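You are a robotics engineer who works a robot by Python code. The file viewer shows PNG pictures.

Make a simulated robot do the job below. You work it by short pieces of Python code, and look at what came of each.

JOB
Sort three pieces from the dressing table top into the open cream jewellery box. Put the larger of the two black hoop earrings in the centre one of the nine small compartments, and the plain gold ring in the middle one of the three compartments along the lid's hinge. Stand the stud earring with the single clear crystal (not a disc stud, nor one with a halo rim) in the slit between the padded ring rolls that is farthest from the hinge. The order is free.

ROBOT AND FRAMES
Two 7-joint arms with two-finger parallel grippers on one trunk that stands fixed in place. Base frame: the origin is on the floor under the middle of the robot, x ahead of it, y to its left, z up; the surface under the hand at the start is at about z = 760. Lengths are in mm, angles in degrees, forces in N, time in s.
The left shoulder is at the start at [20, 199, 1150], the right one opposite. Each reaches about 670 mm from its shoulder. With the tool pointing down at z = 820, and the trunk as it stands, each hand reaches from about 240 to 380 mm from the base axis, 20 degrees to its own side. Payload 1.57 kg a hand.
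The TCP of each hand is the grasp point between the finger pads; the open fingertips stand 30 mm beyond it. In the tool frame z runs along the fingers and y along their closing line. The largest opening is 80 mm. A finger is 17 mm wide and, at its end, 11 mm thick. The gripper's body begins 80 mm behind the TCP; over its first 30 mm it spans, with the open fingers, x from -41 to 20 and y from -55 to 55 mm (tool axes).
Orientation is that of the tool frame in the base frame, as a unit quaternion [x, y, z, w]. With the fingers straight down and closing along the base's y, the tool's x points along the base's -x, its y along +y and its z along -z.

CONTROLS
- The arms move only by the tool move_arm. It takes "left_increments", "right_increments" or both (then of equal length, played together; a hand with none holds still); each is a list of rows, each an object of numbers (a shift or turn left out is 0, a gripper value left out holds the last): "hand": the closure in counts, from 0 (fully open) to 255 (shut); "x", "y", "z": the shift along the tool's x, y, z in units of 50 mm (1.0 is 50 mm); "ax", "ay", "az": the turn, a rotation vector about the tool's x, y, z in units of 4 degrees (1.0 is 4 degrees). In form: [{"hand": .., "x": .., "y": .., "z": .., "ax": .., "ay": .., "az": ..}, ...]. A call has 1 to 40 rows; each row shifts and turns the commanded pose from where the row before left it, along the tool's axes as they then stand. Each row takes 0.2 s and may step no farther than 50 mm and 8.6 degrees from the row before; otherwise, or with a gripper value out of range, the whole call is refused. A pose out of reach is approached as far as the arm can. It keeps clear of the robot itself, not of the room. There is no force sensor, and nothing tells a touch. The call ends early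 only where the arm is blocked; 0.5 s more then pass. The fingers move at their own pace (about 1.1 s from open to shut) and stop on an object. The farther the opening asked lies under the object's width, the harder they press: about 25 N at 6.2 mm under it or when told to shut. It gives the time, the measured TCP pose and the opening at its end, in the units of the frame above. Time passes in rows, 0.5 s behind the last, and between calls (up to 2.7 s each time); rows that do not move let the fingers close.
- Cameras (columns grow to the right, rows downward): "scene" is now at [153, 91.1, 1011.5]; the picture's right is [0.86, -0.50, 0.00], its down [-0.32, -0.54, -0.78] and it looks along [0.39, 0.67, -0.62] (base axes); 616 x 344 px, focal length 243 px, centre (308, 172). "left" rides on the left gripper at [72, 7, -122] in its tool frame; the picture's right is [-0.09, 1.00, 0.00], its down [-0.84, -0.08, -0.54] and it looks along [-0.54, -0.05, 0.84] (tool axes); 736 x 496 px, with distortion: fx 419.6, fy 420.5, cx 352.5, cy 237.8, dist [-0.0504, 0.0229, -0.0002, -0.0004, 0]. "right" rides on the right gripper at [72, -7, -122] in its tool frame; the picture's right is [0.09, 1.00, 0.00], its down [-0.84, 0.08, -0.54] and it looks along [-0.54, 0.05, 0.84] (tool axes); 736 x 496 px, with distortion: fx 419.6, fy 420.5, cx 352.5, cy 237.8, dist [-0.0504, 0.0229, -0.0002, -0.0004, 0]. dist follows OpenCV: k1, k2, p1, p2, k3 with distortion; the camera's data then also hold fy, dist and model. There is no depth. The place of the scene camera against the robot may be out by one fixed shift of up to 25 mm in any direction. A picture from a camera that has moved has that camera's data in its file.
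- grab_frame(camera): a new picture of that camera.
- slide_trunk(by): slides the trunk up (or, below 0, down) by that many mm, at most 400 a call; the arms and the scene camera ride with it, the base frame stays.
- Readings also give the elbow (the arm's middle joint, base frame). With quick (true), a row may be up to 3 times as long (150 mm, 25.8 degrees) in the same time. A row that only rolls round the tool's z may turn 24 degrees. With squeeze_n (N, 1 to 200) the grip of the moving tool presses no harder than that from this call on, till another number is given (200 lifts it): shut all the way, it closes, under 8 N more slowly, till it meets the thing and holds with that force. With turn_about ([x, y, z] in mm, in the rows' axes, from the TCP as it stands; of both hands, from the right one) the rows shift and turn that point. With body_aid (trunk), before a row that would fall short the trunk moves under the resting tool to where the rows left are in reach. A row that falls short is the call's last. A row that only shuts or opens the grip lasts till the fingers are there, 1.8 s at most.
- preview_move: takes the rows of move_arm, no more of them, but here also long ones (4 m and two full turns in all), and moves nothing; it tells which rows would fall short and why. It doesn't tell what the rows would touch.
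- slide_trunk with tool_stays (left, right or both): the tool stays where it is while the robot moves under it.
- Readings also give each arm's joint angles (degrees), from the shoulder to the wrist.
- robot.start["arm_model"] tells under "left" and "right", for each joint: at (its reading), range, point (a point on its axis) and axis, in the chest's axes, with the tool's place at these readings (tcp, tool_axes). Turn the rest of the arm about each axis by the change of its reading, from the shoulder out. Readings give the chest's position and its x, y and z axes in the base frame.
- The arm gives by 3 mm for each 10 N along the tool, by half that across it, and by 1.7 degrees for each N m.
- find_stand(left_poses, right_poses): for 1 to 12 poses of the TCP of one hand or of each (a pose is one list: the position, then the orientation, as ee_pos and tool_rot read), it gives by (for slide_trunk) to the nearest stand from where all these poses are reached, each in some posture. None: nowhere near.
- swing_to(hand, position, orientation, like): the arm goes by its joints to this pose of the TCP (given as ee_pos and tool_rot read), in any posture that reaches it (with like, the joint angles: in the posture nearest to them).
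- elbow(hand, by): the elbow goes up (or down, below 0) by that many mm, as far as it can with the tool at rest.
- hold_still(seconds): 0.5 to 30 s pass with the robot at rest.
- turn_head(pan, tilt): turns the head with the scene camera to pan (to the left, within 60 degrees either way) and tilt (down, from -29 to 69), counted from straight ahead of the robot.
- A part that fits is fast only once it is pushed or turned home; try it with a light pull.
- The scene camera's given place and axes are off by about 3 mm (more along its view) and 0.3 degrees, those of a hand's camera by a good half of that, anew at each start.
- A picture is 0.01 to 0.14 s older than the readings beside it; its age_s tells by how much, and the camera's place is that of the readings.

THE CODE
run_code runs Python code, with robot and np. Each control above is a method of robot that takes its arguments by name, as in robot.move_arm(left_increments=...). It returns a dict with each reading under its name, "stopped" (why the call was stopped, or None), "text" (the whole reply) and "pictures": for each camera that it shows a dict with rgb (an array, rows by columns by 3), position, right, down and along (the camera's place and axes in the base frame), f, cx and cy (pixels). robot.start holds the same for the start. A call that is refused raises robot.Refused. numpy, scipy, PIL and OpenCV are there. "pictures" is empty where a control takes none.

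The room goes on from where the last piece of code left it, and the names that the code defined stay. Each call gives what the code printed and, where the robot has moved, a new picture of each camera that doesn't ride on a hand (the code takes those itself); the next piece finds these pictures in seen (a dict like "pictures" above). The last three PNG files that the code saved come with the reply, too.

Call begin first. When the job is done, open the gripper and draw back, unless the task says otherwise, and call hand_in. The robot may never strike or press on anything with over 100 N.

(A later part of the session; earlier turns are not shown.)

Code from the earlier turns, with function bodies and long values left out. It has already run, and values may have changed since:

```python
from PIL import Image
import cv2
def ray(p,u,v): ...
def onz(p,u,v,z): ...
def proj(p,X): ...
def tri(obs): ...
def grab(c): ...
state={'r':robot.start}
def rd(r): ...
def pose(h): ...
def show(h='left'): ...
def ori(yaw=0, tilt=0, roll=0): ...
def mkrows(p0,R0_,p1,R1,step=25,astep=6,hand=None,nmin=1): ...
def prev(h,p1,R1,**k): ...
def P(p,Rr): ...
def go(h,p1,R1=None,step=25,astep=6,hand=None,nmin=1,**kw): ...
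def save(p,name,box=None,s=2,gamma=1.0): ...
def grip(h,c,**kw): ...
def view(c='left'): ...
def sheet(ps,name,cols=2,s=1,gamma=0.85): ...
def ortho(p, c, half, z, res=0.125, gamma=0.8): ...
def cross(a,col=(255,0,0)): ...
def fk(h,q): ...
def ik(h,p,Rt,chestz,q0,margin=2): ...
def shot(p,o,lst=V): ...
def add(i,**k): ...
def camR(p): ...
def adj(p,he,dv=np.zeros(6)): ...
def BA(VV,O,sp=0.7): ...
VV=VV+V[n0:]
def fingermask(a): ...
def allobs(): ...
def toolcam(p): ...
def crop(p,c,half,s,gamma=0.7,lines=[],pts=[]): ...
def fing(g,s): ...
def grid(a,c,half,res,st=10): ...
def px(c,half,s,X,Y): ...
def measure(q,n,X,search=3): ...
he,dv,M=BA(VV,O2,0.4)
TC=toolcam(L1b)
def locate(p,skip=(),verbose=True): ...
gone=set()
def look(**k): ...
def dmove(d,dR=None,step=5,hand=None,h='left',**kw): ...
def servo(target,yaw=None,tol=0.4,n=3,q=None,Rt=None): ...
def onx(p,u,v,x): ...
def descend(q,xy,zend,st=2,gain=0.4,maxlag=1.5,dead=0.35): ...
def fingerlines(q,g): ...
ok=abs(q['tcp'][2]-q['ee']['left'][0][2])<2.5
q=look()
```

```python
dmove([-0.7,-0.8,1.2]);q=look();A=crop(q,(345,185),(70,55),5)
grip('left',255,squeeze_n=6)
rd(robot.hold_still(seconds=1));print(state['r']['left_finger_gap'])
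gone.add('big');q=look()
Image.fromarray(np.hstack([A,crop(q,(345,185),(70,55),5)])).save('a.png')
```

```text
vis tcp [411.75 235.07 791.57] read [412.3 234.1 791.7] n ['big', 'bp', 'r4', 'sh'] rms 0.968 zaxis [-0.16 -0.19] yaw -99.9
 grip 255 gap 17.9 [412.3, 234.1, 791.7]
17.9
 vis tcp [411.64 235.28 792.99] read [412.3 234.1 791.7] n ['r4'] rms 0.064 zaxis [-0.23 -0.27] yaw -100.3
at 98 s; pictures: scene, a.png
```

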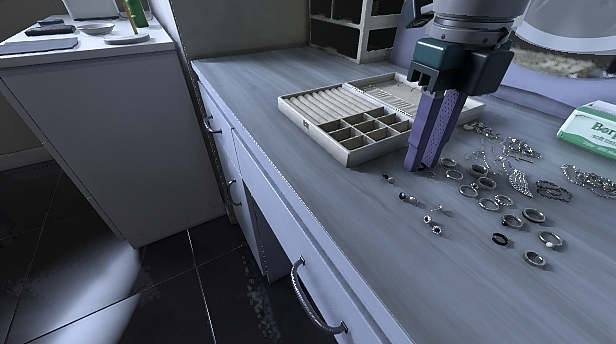

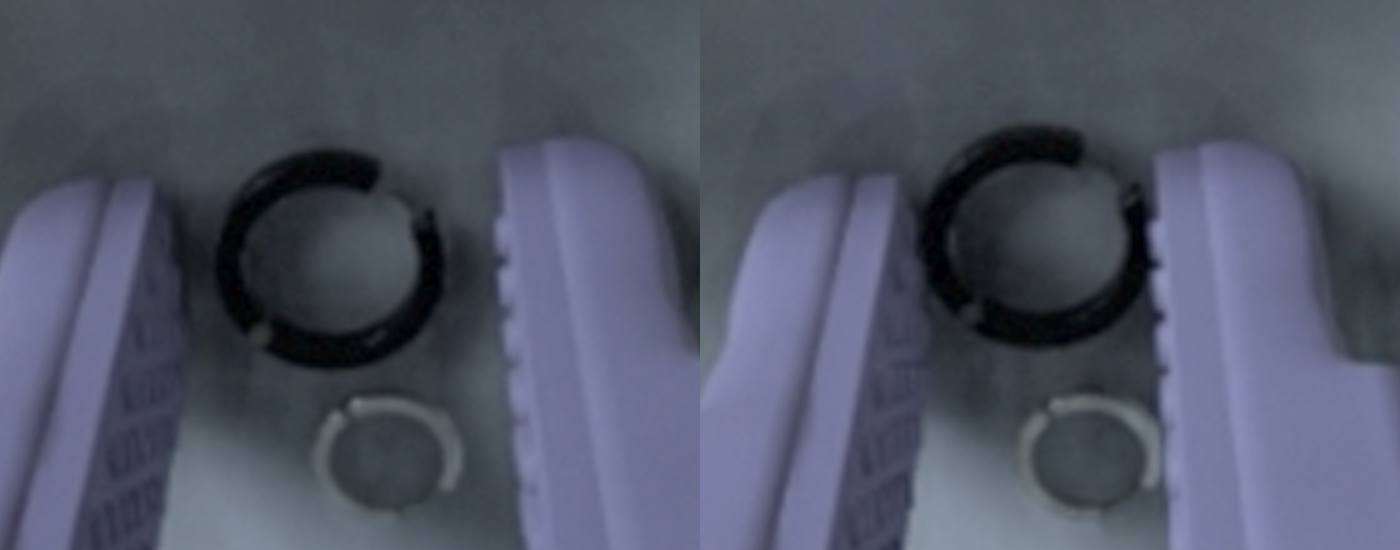

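```python
dmove([0,0,10],step=3);q=look();A=crop(q,(345,185),(70,55),5)
dmove([0,0,38],step=10)
go('left',[402,324,840],ori(-90),step=12,astep=4)
q=look()
q=servo([402.0,324,822],yaw=-90,q=q,n=2)
print(q['gap'])
Image.fromarray(np.hstack([A,crop(q,(345,185),(70,55),5)])).save('a.png')
def onzt(u,v,z): return onz(TC,u,v,z)
print(onzt(345-70+(1037-700)/5,185-55+236/5,28.5))
save(q,'b.png',gamma=0.8)
```

```text
vis tcp [411.18 235.94 803.93] read [410.5 235.  802.5] n ['r4'] rms 0.048 zaxis [-0.13 -0.33] yaw -100.2
 go left -> [403.  325.  840.6] err [1.  1.  0.6] rot err [ 0.08 -0.08 -0.16] gap 0.2 q [77.4, 51.6, -78.6, 70.7, 82.3, -88.9, -71.5]
 vis tcp [402.8  325.79 841.26] read [403.  325.  840.6] n ['X00', 'X01', 'X10', 'X11', 'r1', 'r4'] rms 0.6080000000000001 zaxis [-0.08 -0.11] yaw -90.0
 vis tcp [400.84 324.41 820.27] read [400.9 324.5 819.3] n ['X00', 'X01', 'X10', 'X11', 'r1', 'r4'] rms 0.46799999999999997 zaxis [-0.16 -0.02] yaw -90.1
 vis tcp [402.33 323.41 822.58] read [403.2 323.2 822. ] n ['X00', 'X01', 'X10', 'X11', 'r1', 'r4'] rms 0.46799999999999997 zaxis [-0.12 -0.01] yaw -90.1
{'left': 0.2, 'right': 80.0}
[ 1.59  0.45 28.5 ]
at 105 s; pictures: scene, a.png, b.png
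```

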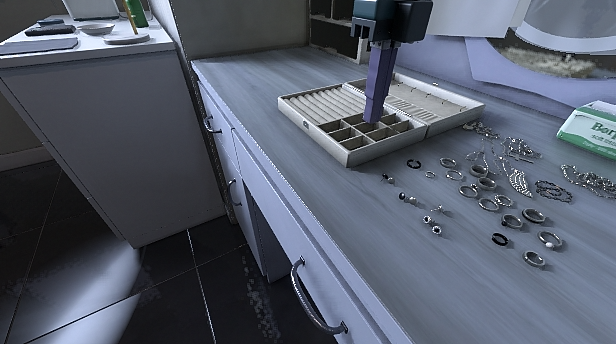

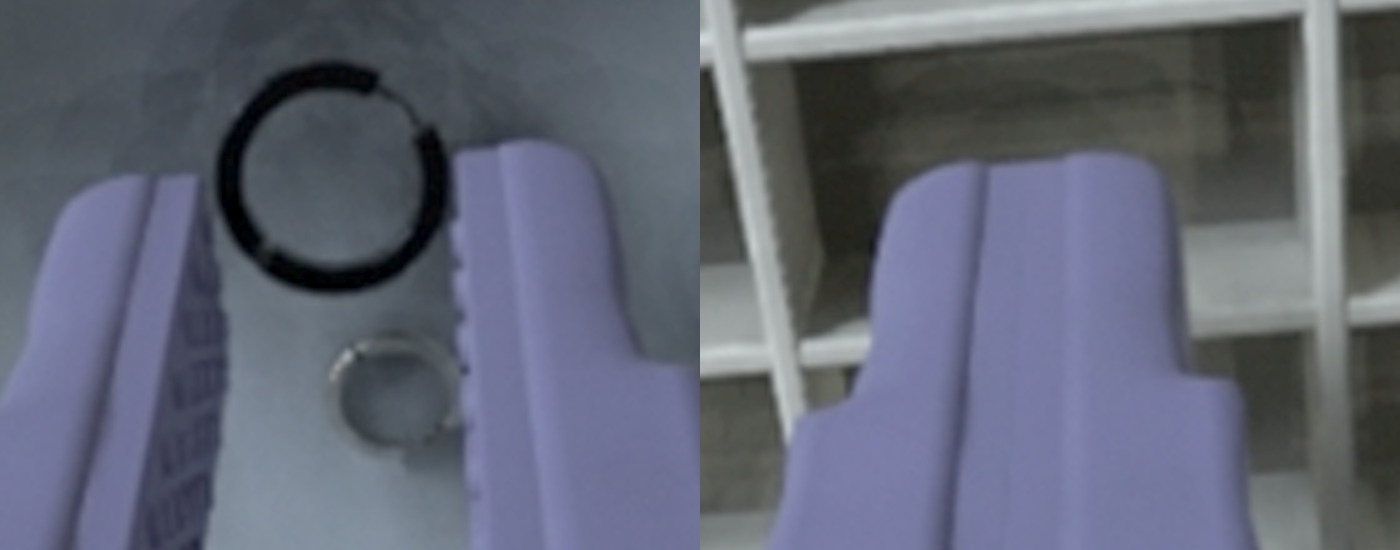

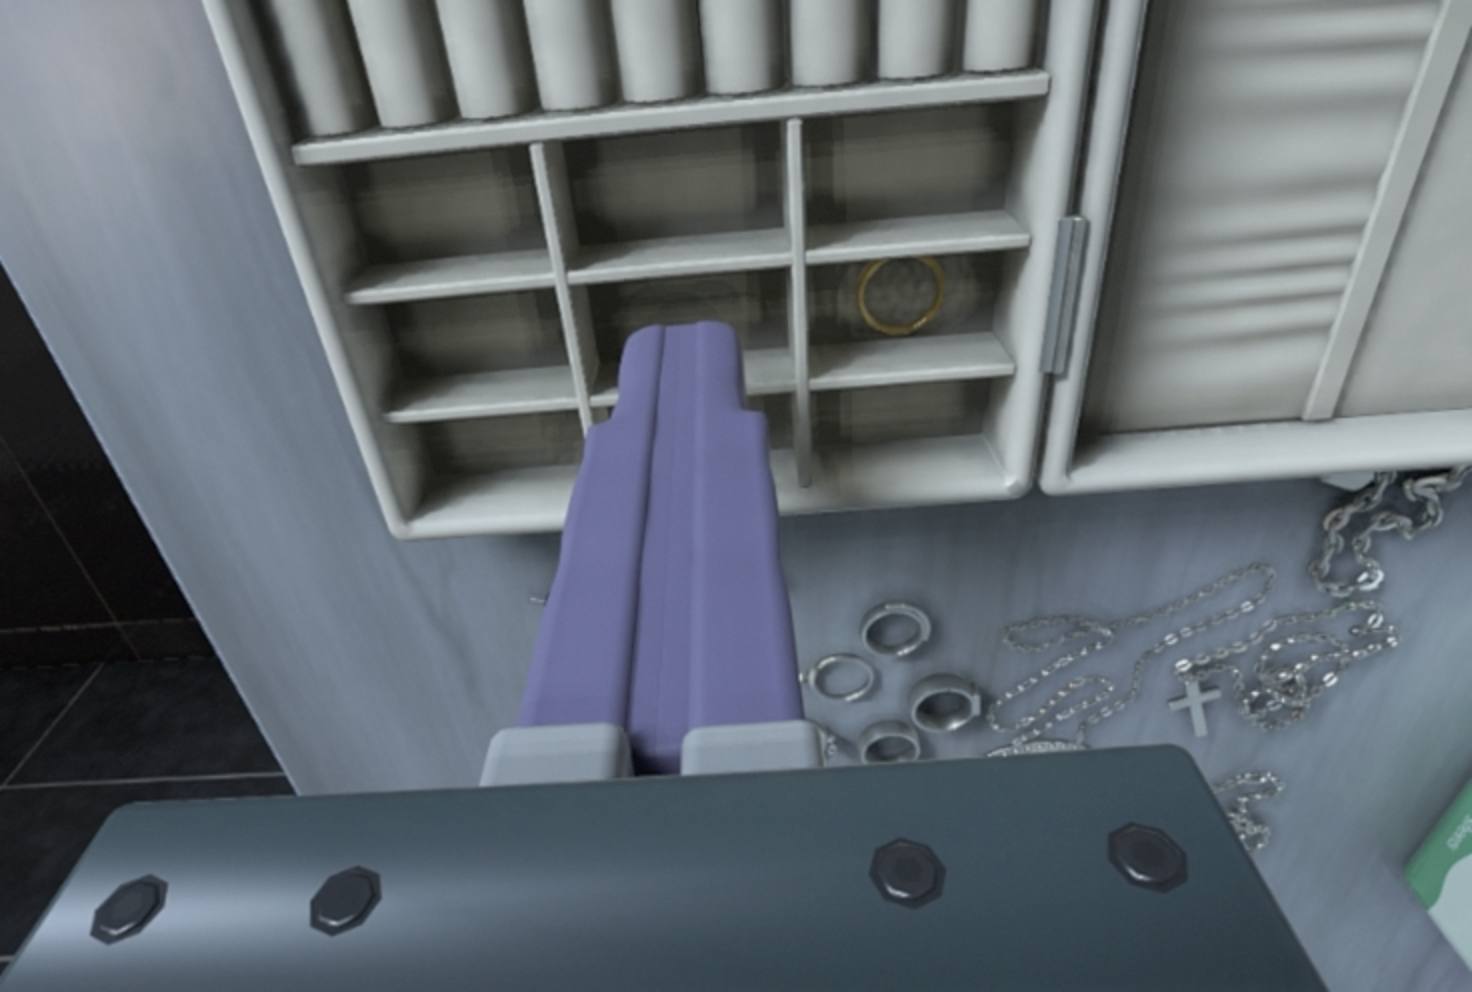

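```python
def padview(p,s,y,res=0.06):
    T=dict(TC);T['rgb']=p['rgb']
    xs=np.arange(-13,12,res);zs=np.arange(0,34,res)
    Z,X=np.meshgrid(zs,xs,indexing='ij')
    uv=proj(T,np.stack([X.ravel(),np.full(X.size,s*y+0.3),Z.ravel()],1)).reshape(*X.shape,2).astype(np.float32)
    a=cv2.remap(p['rgb'],uv[...,0],uv[...,1],cv2.INTER_CUBIC).astype(float)
    lo,hi=np.percentile(a,[2,85]);a=np.clip((a-lo*0.9)/(hi-lo*0.9)*220,0,255).astype(np.uint8)
    for z in range(0,34,5): a[int(z/res),::10]=(255,0,0)
    for x in (-10,-5,0,5,10): a[::10,int((x+13)/res)]=(255,0,0)
    return a
Image.fromarray(np.vstack([np.hstack([padview(VV[i],-1,41.2) for i in (0,2,3)]),np.hstack([padview(VV[i],1,41.2) for i in (2,3,5)])])).save('a.png')
dmove([0,0,25],step=10)
go('left',[409,243,845],ori(-100),step=15,hand=178)
q=look();save(q,'b.png',gamma=0.8)
```

```text
go left -> [409.  241.9 846.3] err [ 0.  -1.1  1.3] rot err [ 0.18  0.15 -0.34] gap 23.7 q [79.4, 42.6, -80.9, 76.9, 81.8, -90.2, -66.1]
 vis tcp [408.18 242.75 845.84] read [409.  241.9 846.3] n ['r4', 'small'] rms 0.236 zaxis [-0.04  0.29] yaw -99.8
at 108 s; pictures: scene, a.png, b.png
```

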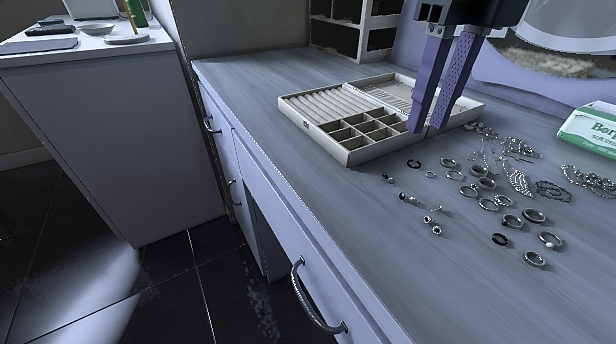

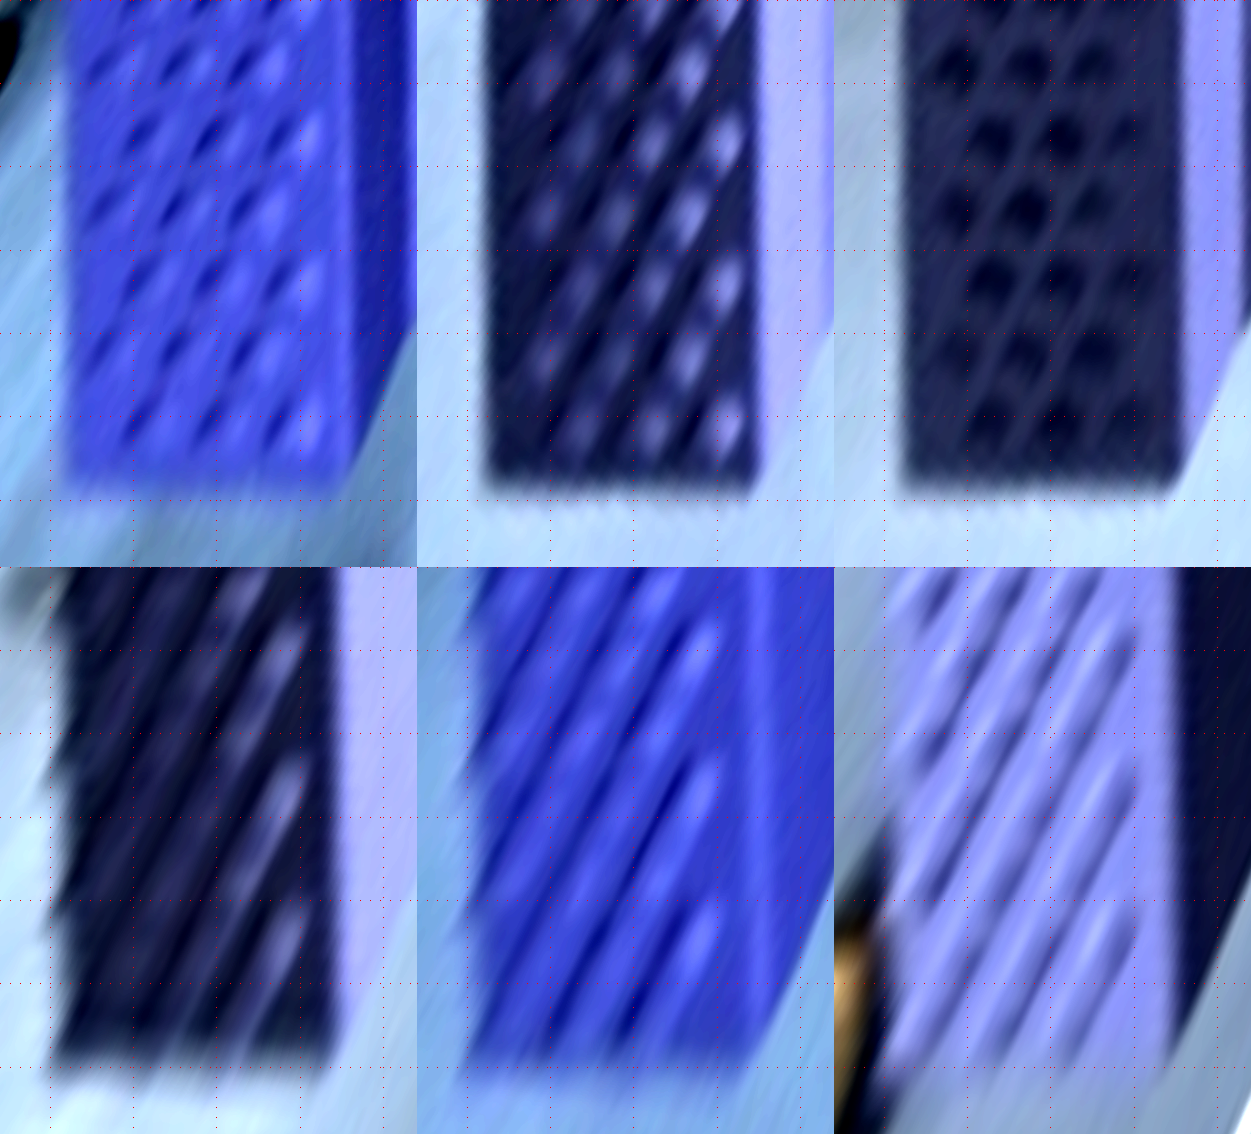

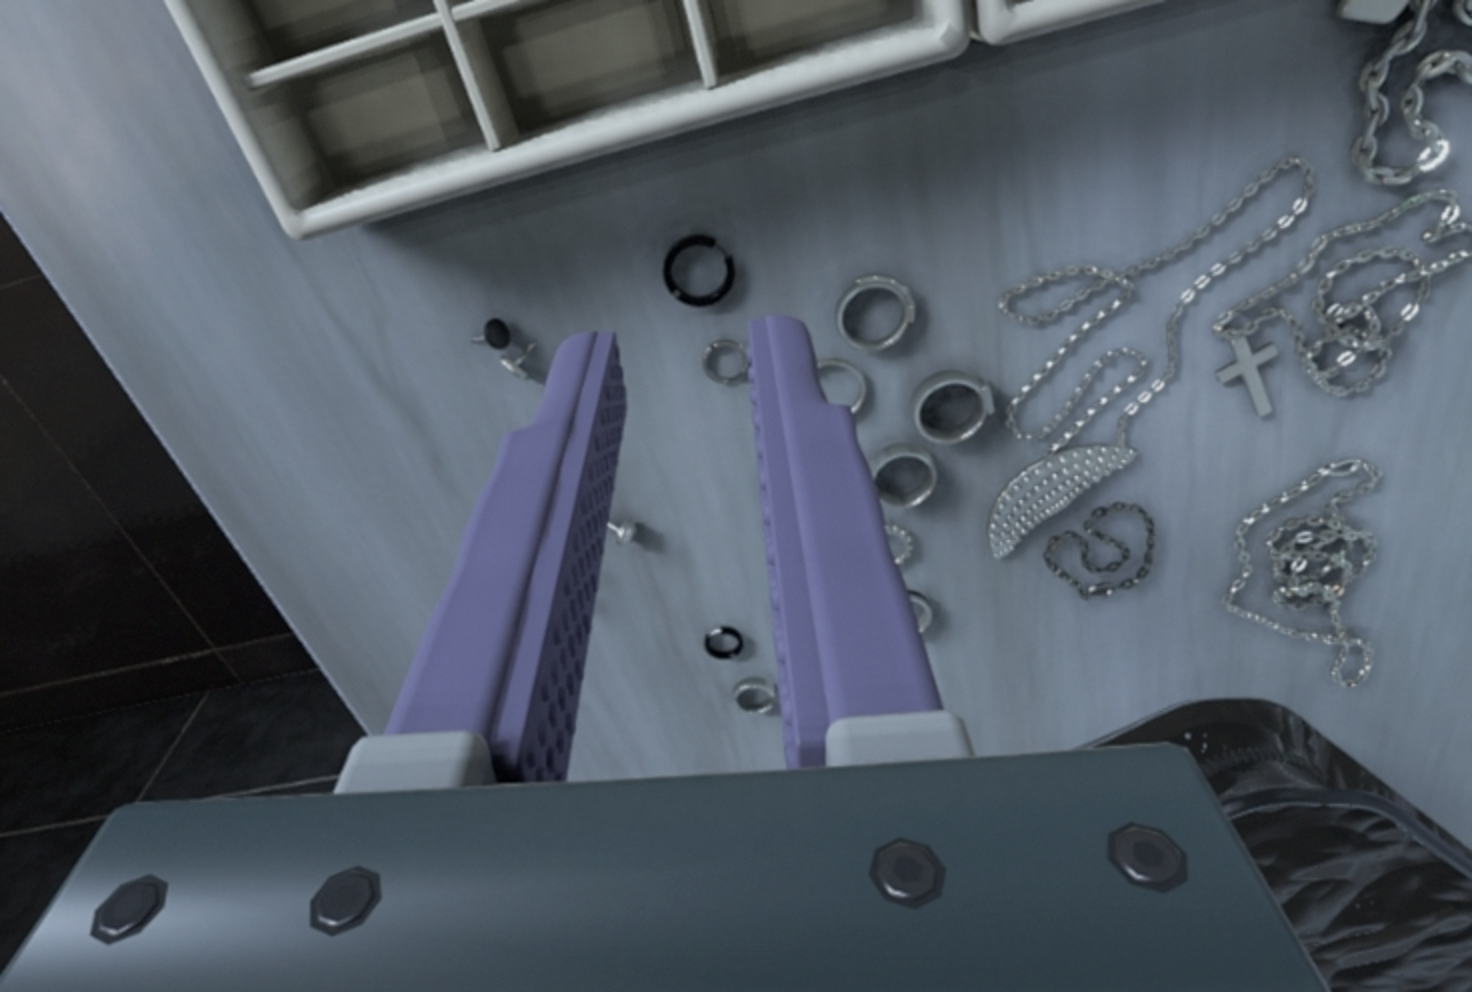

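```python
X=onz(q,698/2,270/2,763.4);m=measure(q,'big',X);print(m);M['big']=m[2];gone.discard('big')
c=M['big'][:2];Image.fromarray(grid(ortho(q,c,35,763.4,0.1),c,35,0.1,5)).save('b.png')
go('left',[*M['big'][:2],820],ori(-120),step=10)
q=look()
tg=M['big'][:2]+ori(-120).apply([0.8,-0.3,0])[:2]
q=servo([*tg,800],yaw=-120,q=q,n=2)
q=descend(q,tg,791.2,st=2,gain=0.6)
rd(robot.hold_still(seconds=0.5));q=look()
save(q,'a.png',(260,120,440,240),6,gamma=0.7)
```

```text
(array([349.3 , 135.32]), np.float32(0.87183285), array([410.68, 242.27, 763.4 ]))
 go left -> [410.7 243.5 818.6] err [ 0.02  1.23 -1.4 ] rot err [-0.21  0.14  0.25] gap 23.7 q [76.2, 41.9, -81.9, 74.9, 80.3, -85.9, -87.8]
 vis tcp [410.12 243.5  818.86] read [410.7 243.5 818.6] n ['X00', 'big', 'r1', 'r4'] rms 0.48 zaxis [ 0.31 -0.11] yaw -120.6
 vis tcp [411.09 242.94 800.1 ] read [412.6 241.6 799.8] n ['X00', 'big', 'r4'] rms 0.292 zaxis [ 0.23 -0.06] yaw -119.9
  [411.19 242.93 798.02] read [411.2 242.9 797.7] lag -0.08 gap 23.7
  [410.4  241.96 796.54] read [411.5 241.4 796.1] lag 0.43 gap 23.7
  [410.83 242.79 794.25] read [412.  242.8 794.6] lag 0.15 gap 23.7
  [411.1  242.87 792.63] read [410.8 242.4 792.6] lag 0.53 gap 23.7
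  [411.23 242.98 791.75] read [411.9 242.7 790.6] lag 0.55 gap 23.7
 vis tcp [411.17 242.99 791.69] read [411.9 242.7 790.5] n ['X00', 'big', 'bp', 'r4'] rms 0.892 zaxis [ 0.29 -0.29] yaw -120.0
at 113 s; pictures: scene, b.png, a.png
```

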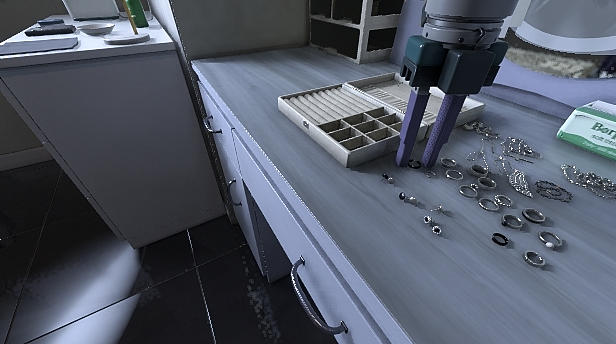

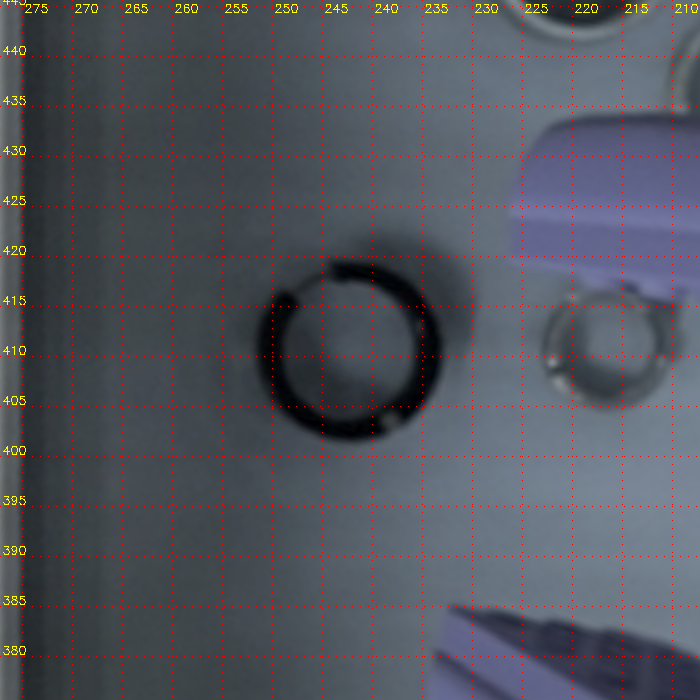

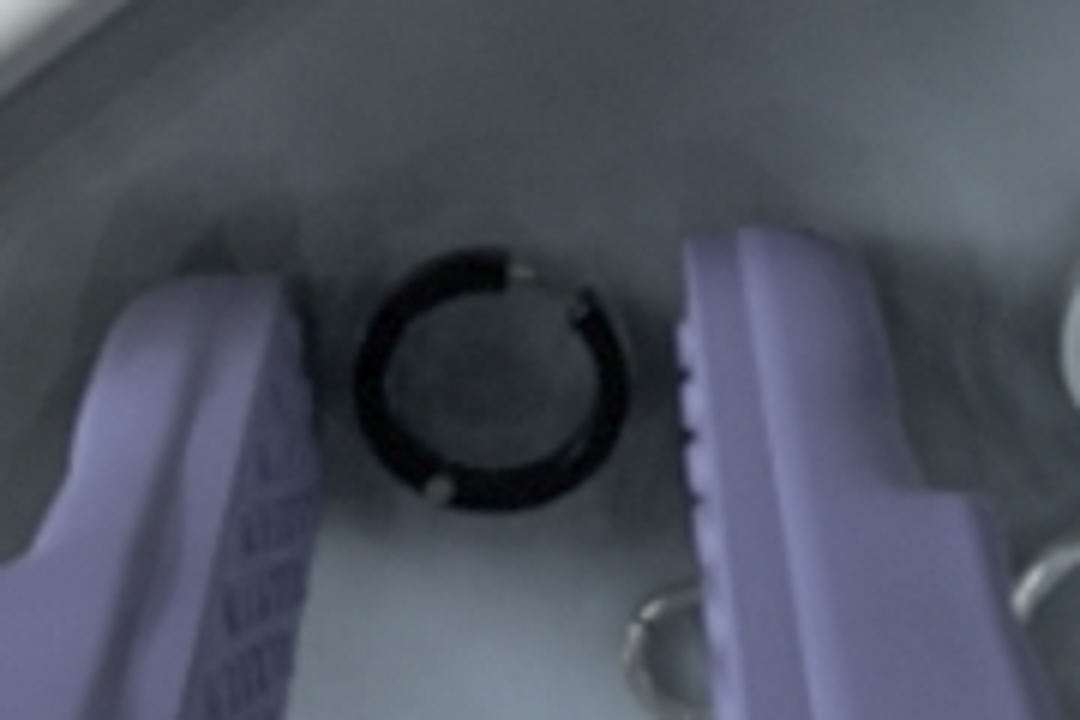

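```python
gone.add('bp')
dmove([0,0,-0.7]);q=look()
dmove([0,0,-0.6]);q=look()
A=[crop(q,(345,185),(48,48),5)]
grip('left',255,squeeze_n=6);gone.add('big')
for k in range(5):
    q=look(verbose=False);A.append(crop(q,(345,185),(48,48),5));print(state['r']['time_s'],q['gap'],q['tcp'])
    rd(robot.hold_still(seconds=0.7))
Image.fromarray(np.vstack([np.hstack(A[:3]),np.hstack(A[3:])])).save('a.png')
```

```text
vis tcp [410.95 244.09 790.52] read [411.1 245.1 790.9] n ['X00', 'big', 'r4'] rms 0.22000000000000003 zaxis [0.2  0.08] yaw -120.1
 vis tcp [410.96 244.23 790.41] read [411.1 245.2 790.8] n ['X00', 'big', 'r4'] rms 0.272 zaxis [0.2  0.07] yaw -120.1
 grip 255 gap 18.1 [413.5, 243.5, 790.0]
115.3 {'left': 18.1, 'right': 80.0} [411.54 244.03 790.18]
116.0 {'left': 18.1, 'right': 80.0} [411.52 244.05 790.19]
116.7 {'left': 18.1, 'right': 80.0} [411.5  244.02 790.22]
117.4 {'left': 18.1, 'right': 80.0} [411.46 244.03 790.15]
118.1 {'left': 18.1, 'right': 80.0} [411.52 244.04 790.22]
at 119 s; pictures: scene, a.png
```

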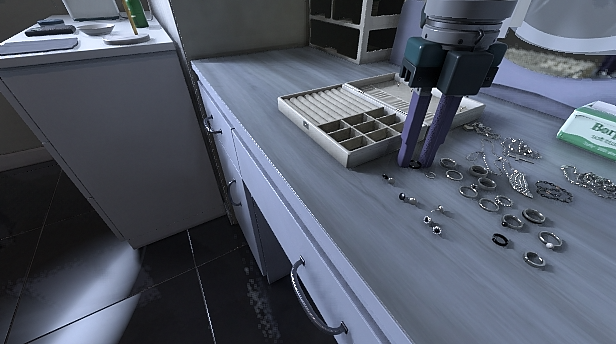

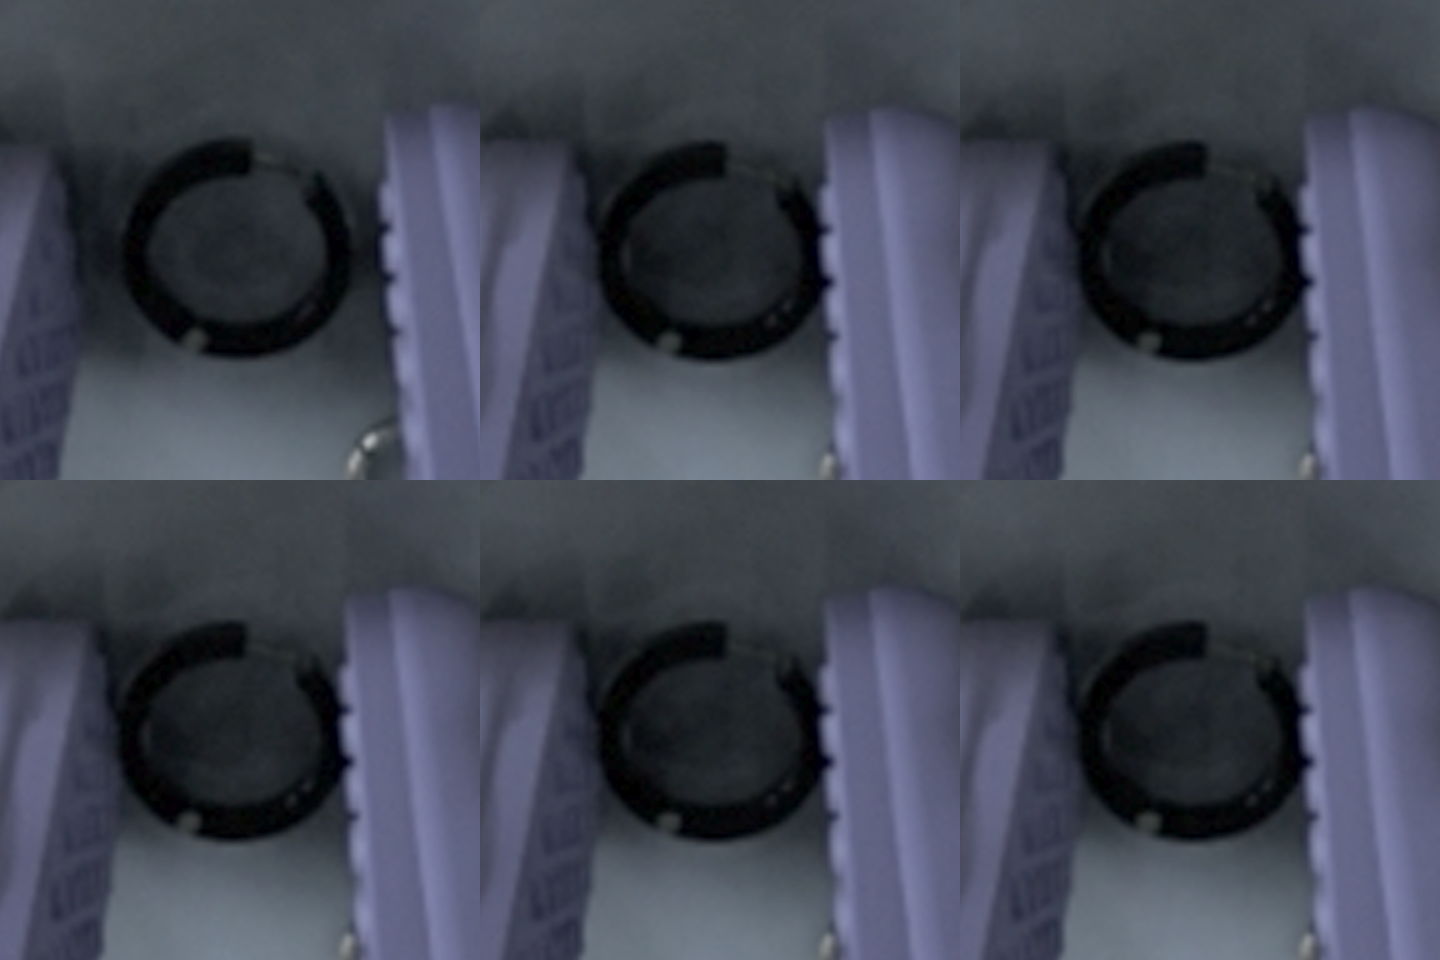

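```python
A=[]
dmove([0,0,6],step=2)
for k in range(3):
    q=look(verbose=False);A.append(crop(q,(345,185),(48,48),5));print(state['r']['time_s'],q['gap'],q['tcp'])
    rd(robot.hold_still(seconds=1))
Image.fromarray(np.hstack(A)).save('a.png')
```

```text
119.9 {'left': 17.9, 'right': 80.0} [411.36 242.73 795.86]
120.9 {'left': 17.9, 'right': 80.0} [411.36 242.65 795.78]
121.9 {'left': 17.9, 'right': 80.0} [411.34 242.67 795.76]
at 123 s; pictures: scene, a.png
```

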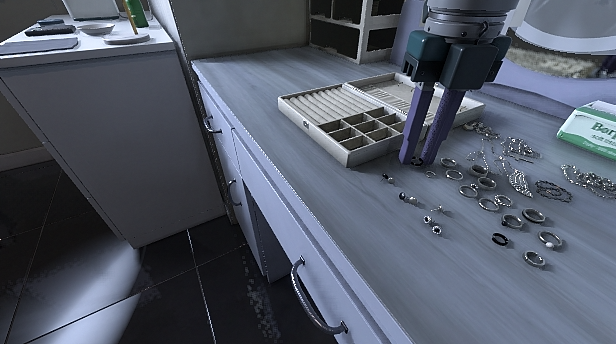

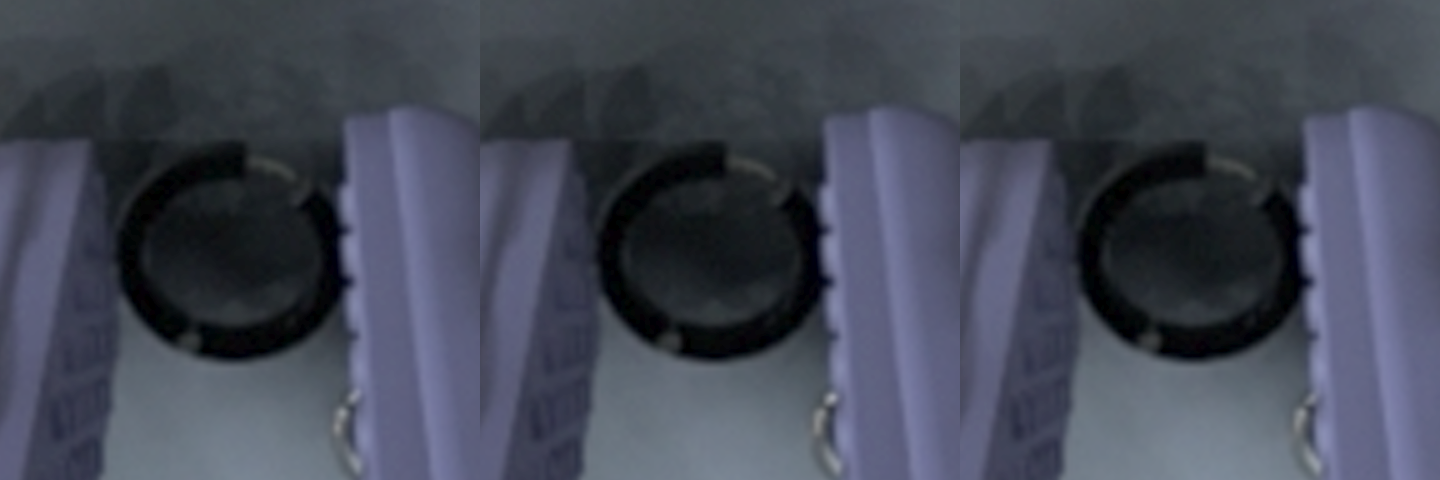

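```python
dmove([0,0,36],step=8)
if state['r']['left_finger_gap']>16:
    go('left',[402,326.5,832],ori(-90),step=10,astep=4)
    q=look()
    hp=onz(TC,345-48+232/5,185-48+251/5,28);print('hoop in tool',hp)
    q=servo([402.0,325.5-hp[0]*0.7,820],yaw=-90,q=q,n=2)
print(q['gap'])
save(q,'a.png',(220,80,480,260),5,gamma=0.8)
```

```text
go left -> [404.1 328.  831.4] err [ 2.1  1.5 -0.6] rot err [-0.    0.16  0.32] gap 17.9 q [77.4, 51.5, -80.5, 69.7, 82.7, -87.0, -72.5]
 vis tcp [403.69 328.81 832.87] read [404.1 328.  831.4] n ['X01', 'X11'] rms 0.164 zaxis [-0.02  0.17] yaw -90.2
hoop in tool [-2.49  0.43 28.  ]
 vis tcp [401.53 327.31 818.86] read [402.9 326.3 817.9] n ['X01', 'X11'] rms 0.18000000000000002 zaxis [-0.02  0.23] yaw -90.3
 vis tcp [403.52 326.47 821.32] read [403.4 325.8 820.5] n ['X01', 'X11'] rms 0.24 zaxis [-0.06  0.22] yaw -90.3
{'left': 17.9, 'right': 80.0}
at 128 s; pictures: scene, a.png
```

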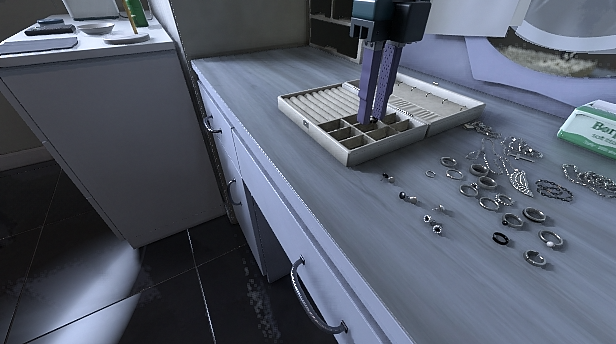

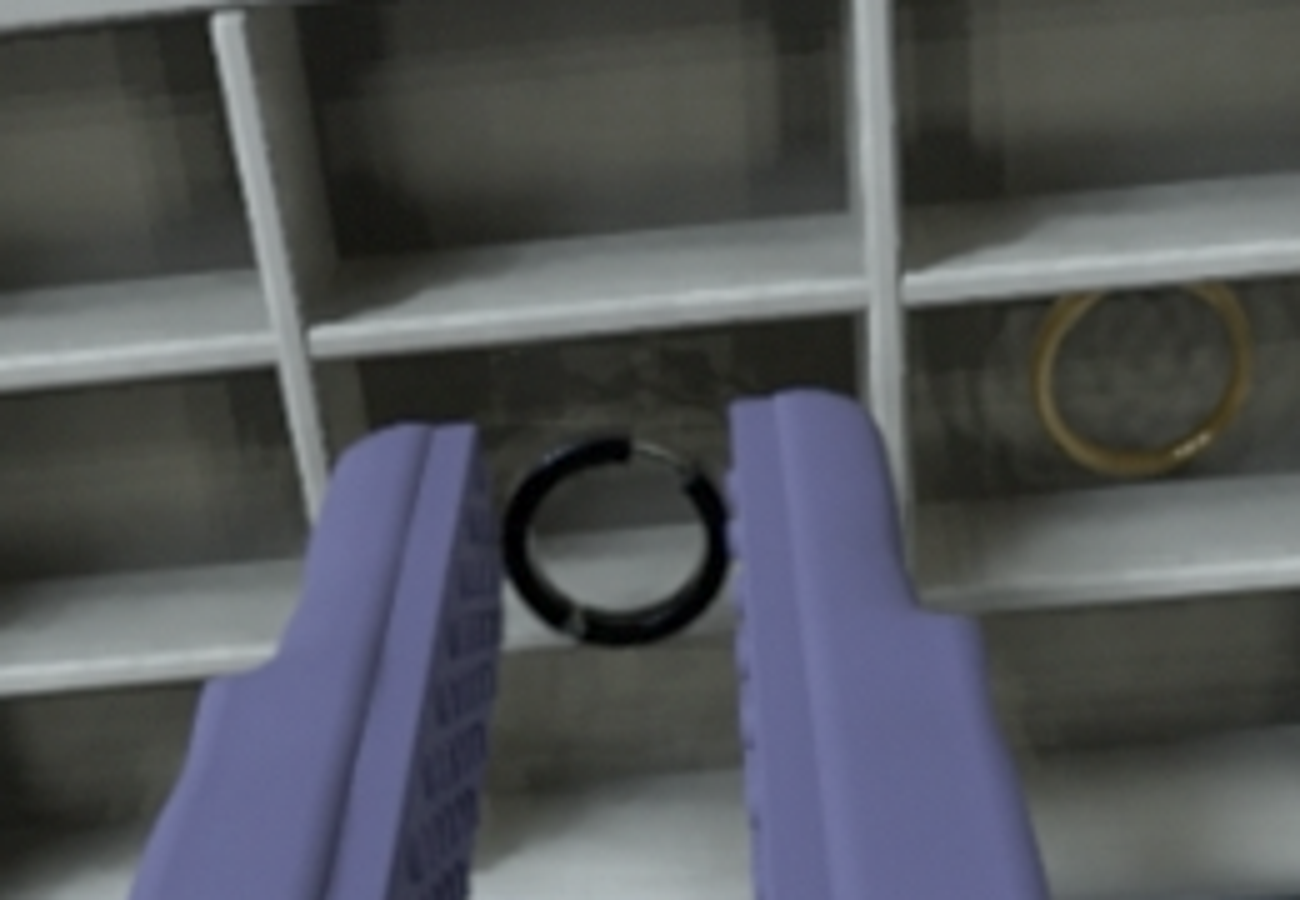

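```python
dmove([-1.0,0.5,-1]);q=look()
q=descend(q,(402.1,327.2),815.5,gain=0.5)
if abs(q['tcp'][0]-402.1)<0.9:
    q=descend(q,(402.1,327.2),799.5,maxlag=2.0)
save(q,'a.png',(220,80,480,260),5,gamma=0.8)
```

```text
vis tcp [401.01 326.37 819.41] read [400.7 327.2 819. ] n ['X01', 'X11'] rms 0.244 zaxis [-0.01  0.24] yaw -90.2
  [401.37 327.08 817.38] read [400.8 326.9 817.1] lag -0.03 gap 17.9
  [401.35 326.99 814.74] read [401.6 325.8 814.5] lag -0.76 gap 17.9
  [401.97 326.82 814.06] read [401.9 326.6 813. ] lag 1.31 gap 17.9
  [401.9  326.88 811.66] read [402.9 326.5 811.9] lag 0.91 gap 17.9
  [401.94 327.23 810.38] read [402.1 326.2 808.7] lag 1.63 gap 17.9
  [402.7  326.66 807.91] read [403.5 326.  807.4] lag 1.17 gap 17.9
  [402.68 326.6  805.53] read [402.9 326.1 804.5] lag 0.78 gap 17.9
  [401.61 327.25 803.37] read [401.2 326.9 803.1] lag 0.62 gap 17.9
  [401.68 326.96 800.6 ] read [401.9 327.2 801.1] lag -0.14 gap 17.9
  [401.73 327.29 800.3 ] read [401.6 328.1 799.8] lag 0.80 gap 17.9
at 134 s; pictures: scene, a.png
```

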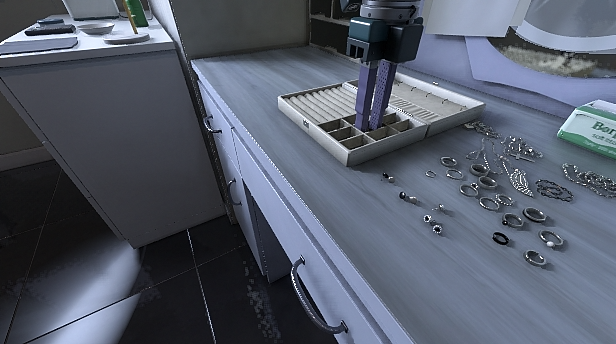

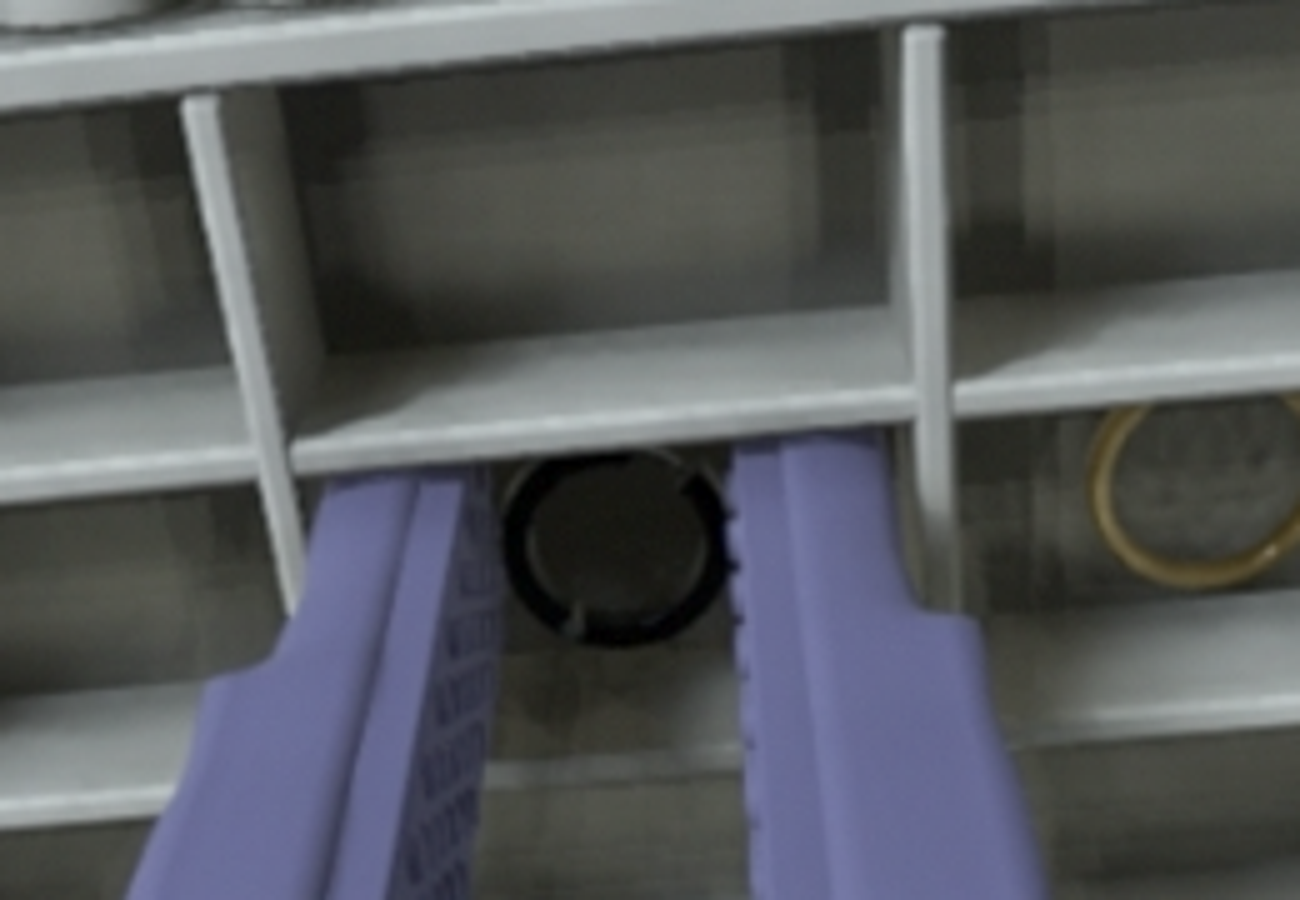

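```python
dmove([0.2,0,-1.5]);q=look();A=[crop(q,(350,180),(55,55),4.3)]
grip('left',191);rd(robot.hold_still(seconds=0.8));q=look();print(q['gap']);A.append(crop(q,(350,180),(55,55),4.3))
dmove([0,0,5],step=1.5);q=look();A.append(crop(q,(350,180),(55,55),4.3))
Image.fromarray(np.hstack(A)).save('b.png')
dmove([0,0,15],step=3);q=look()
dmove([0,-10,25],step=10);q=look()
save(q,'a.png',gamma=0.8)
```

```text
vis tcp [402.22 326.81 798.7 ] read [401.6 326.7 798. ] n ['X01', 'X11'] rms 0.04000000000000001 zaxis [-0.07  0.25] yaw -90.2
 grip 191 gap 21.5 [401.6, 326.8, 798.0]
 vis tcp [402.28 326.88 798.52] read [401.6 326.8 798. ] n ['X01', 'X11'] rms 0.11200000000000002 zaxis [-0.03  0.26] yaw -90.2
{'left': 21.8, 'right': 80.0}
 vis tcp [402.31 327.72 802.71] read [402.2 328.5 801.8] n ['X01', 'X11'] rms 0.27999999999999997 zaxis [-0.01  0.23] yaw -90.3
 vis tcp [402.87 327.66 818.94] read [403.3 326.6 819.3] n ['X01', 'X11'] rms 0.18000000000000002 zaxis [0.11 0.19] yaw -90.3
 vis tcp [402.21 318.93 843.95] read [403.  318.7 843.8] n ['X01', 'X11'] rms 0.132 zaxis [0.12 0.3 ] yaw -90.2
at 140 s; pictures: scene, b.png, a.png
```

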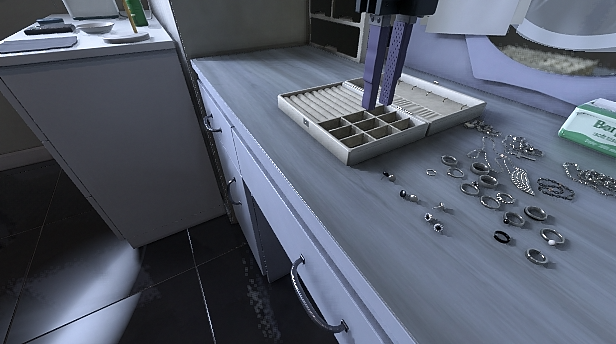

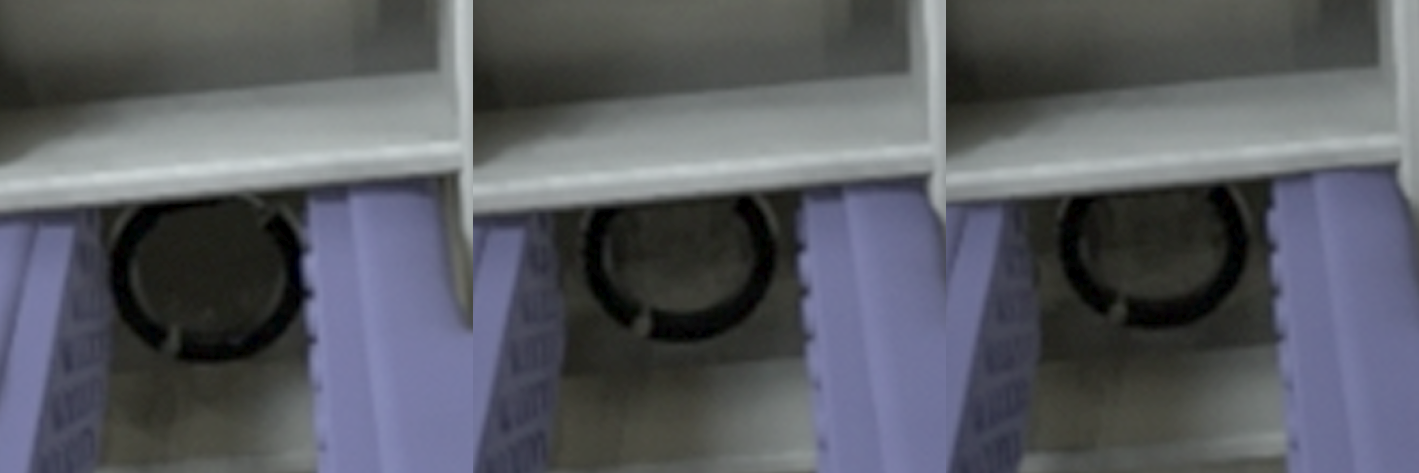

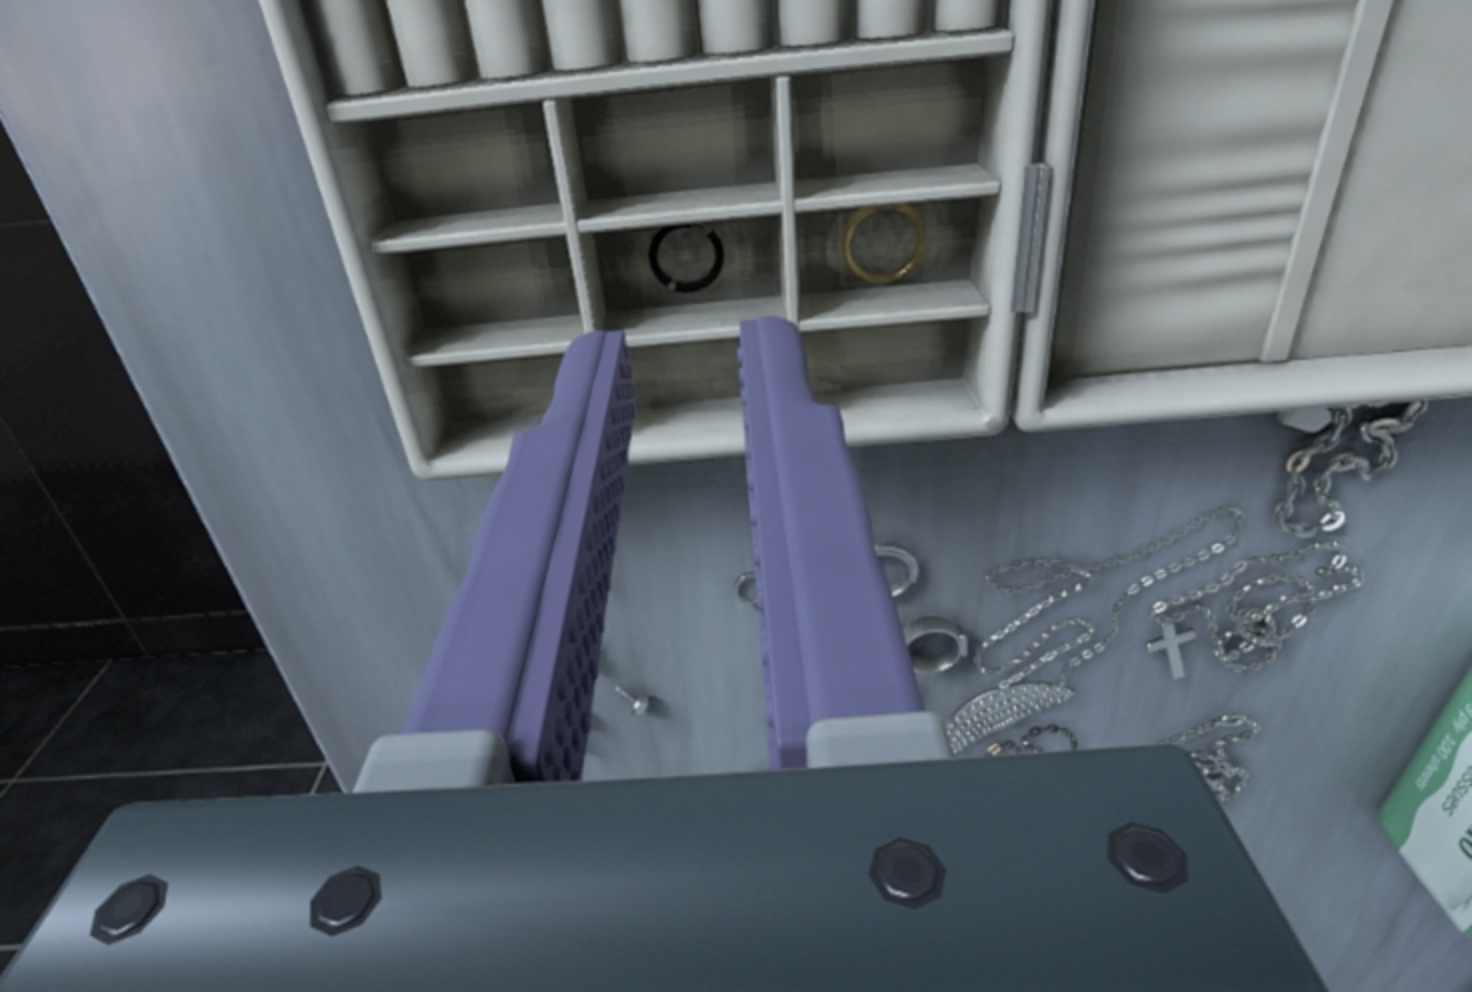

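```python
SV=[]
St=np.array([367.5,172.5,764])
go('left',[380,230,850],ori(-90),hand=0)
for yaw,tilt in [(-200,0),(-160,0),(-115,0),(-70,0),(-25,0),(40,0)]:
    o=ori(yaw,tilt);p=St+[0,0,46]+o.apply([-22,-3,0])
    pv=robot.preview_move(left_increments=mkrows(*pose('left'),p,o))
    if 'every row is in reach' not in pv['text']: print(yaw,pv['text']);continue
    if not SV: go('left',[p[0],p[1],840],o)
    go('left',p,o,astep=5);rd(robot.hold_still(seconds=0.5))
    SV.append(look())
A=[crop(x,proj(x,St)[0],24,10,0.9) for x in SV]
while len(A)<6:A.append(A[0]*0)
Image.fromarray(np.vstack([np.hstack(A[:3]),np.hstack(A[3:])])).save('a.png')
sheet(SV[:4],'b.png')
```

```text
go left -> [379.9 228.  850.4] err [-0.1 -2.   0.4] rot err [ 0.    0.   -0.32] gap 79.5 q [79.9, 47.5, -81.4, 90.3, 83.2, -91.1, -47.6]
 go left -> [347.9 183.1 839.9] err [ 0.05  0.26 -0.1 ] rot err [-0.15 -0.21  0.28] gap 79.5 q [80.0, 45.5, -85.8, 101.7, 82.8, -88.5, -144.3]
 go left -> [349.4 182.4 810.2] err [ 1.55 -0.44  0.2 ] rot err [-0.13 -0.09  0.15] gap 79.5 q [76.1, 44.8, -87.4, 99.8, 79.3, -84.5, -144.9]
 vis tcp [348.18 183.72 810.46] read [349.3 182.5 810.1] n ['X00', 'sh'] rms 0.2 zaxis [ 0.14 -0.34] yaw 159.7
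 go left -> [344.1 167.6 808.6] err [-1.7  -0.19 -1.4 ] rot err [-0.06  0.34 -0.39] gap 79.5 q [75.4, 42.8, -86.7, 101.5, 77.9, -85.6, -100.8]
 vis tcp [343.63 169.28 810.42] read [344.2 167.6 808.6] n ['small'] rms 0.08800000000000001 zaxis [0.4  0.12] yaw -159.7
 go left -> [355.2 153.8 812.8] err [-0.28 -0.03  2.8 ] rot err [ 0.12 -0.19  0.07] gap 79.5 q [73.3, 38.2, -82.5, 96.4, 76.9, -88.5, -57.5]
 vis tcp [354.87 154.85 813.19] read [355.4 153.9 813.1] n ['r3', 'small'] rms 0.31200000000000006 zaxis [-0.15 -0.05] yaw -115.2
 go left -> [372.  151.2 808.8] err [-0.21  0.4  -1.2 ] rot err [ 0.13  0.19 -0.52] gap 79.5 q [71.4, 34.7, -79.8, 89.7, 74.9, -89.3, -15.9]
 vis tcp [371.32 151.91 809.61] read [371.9 151.4 808.8] n ['r1', 'r4', 'sh', 'small'] rms 0.2 zaxis [-0.15  0.09] yaw -69.7
 go left -> [386.  160.9 810.4] err [-0.17  0.42  0.4 ] rot err [0.27 0.17 0.07] gap 79.5 q [69.2, 33.3, -74.9, 84.2, 72.7, -91.6, 23.3]
 vis tcp [385.93 160.74 810.79] read [385.9 161.  810.4] n ['r2', 'r3', 'small'] rms 0.128 zaxis [-0.26 -0.07] yaw -25.3
 go left -> [386.6 182.7 810.3] err [ 0.32 -1.64  0.3 ] rot err [-0.11 -0.04  0.12] gap 79.5 q [67.1, 36.6, -71.4, 85.2, 71.5, -92.9, 85.1]
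 vis tcp [386.42 183.33 810.56] read [386.7 182.7 810.4] n ['r1', 'r2', 'r4', 'sh', 'small'] rms 0.22400000000000003 zaxis [-0.21  0.14] yaw 39.9
at 162 s; pictures: scene, a.png, b.png
```

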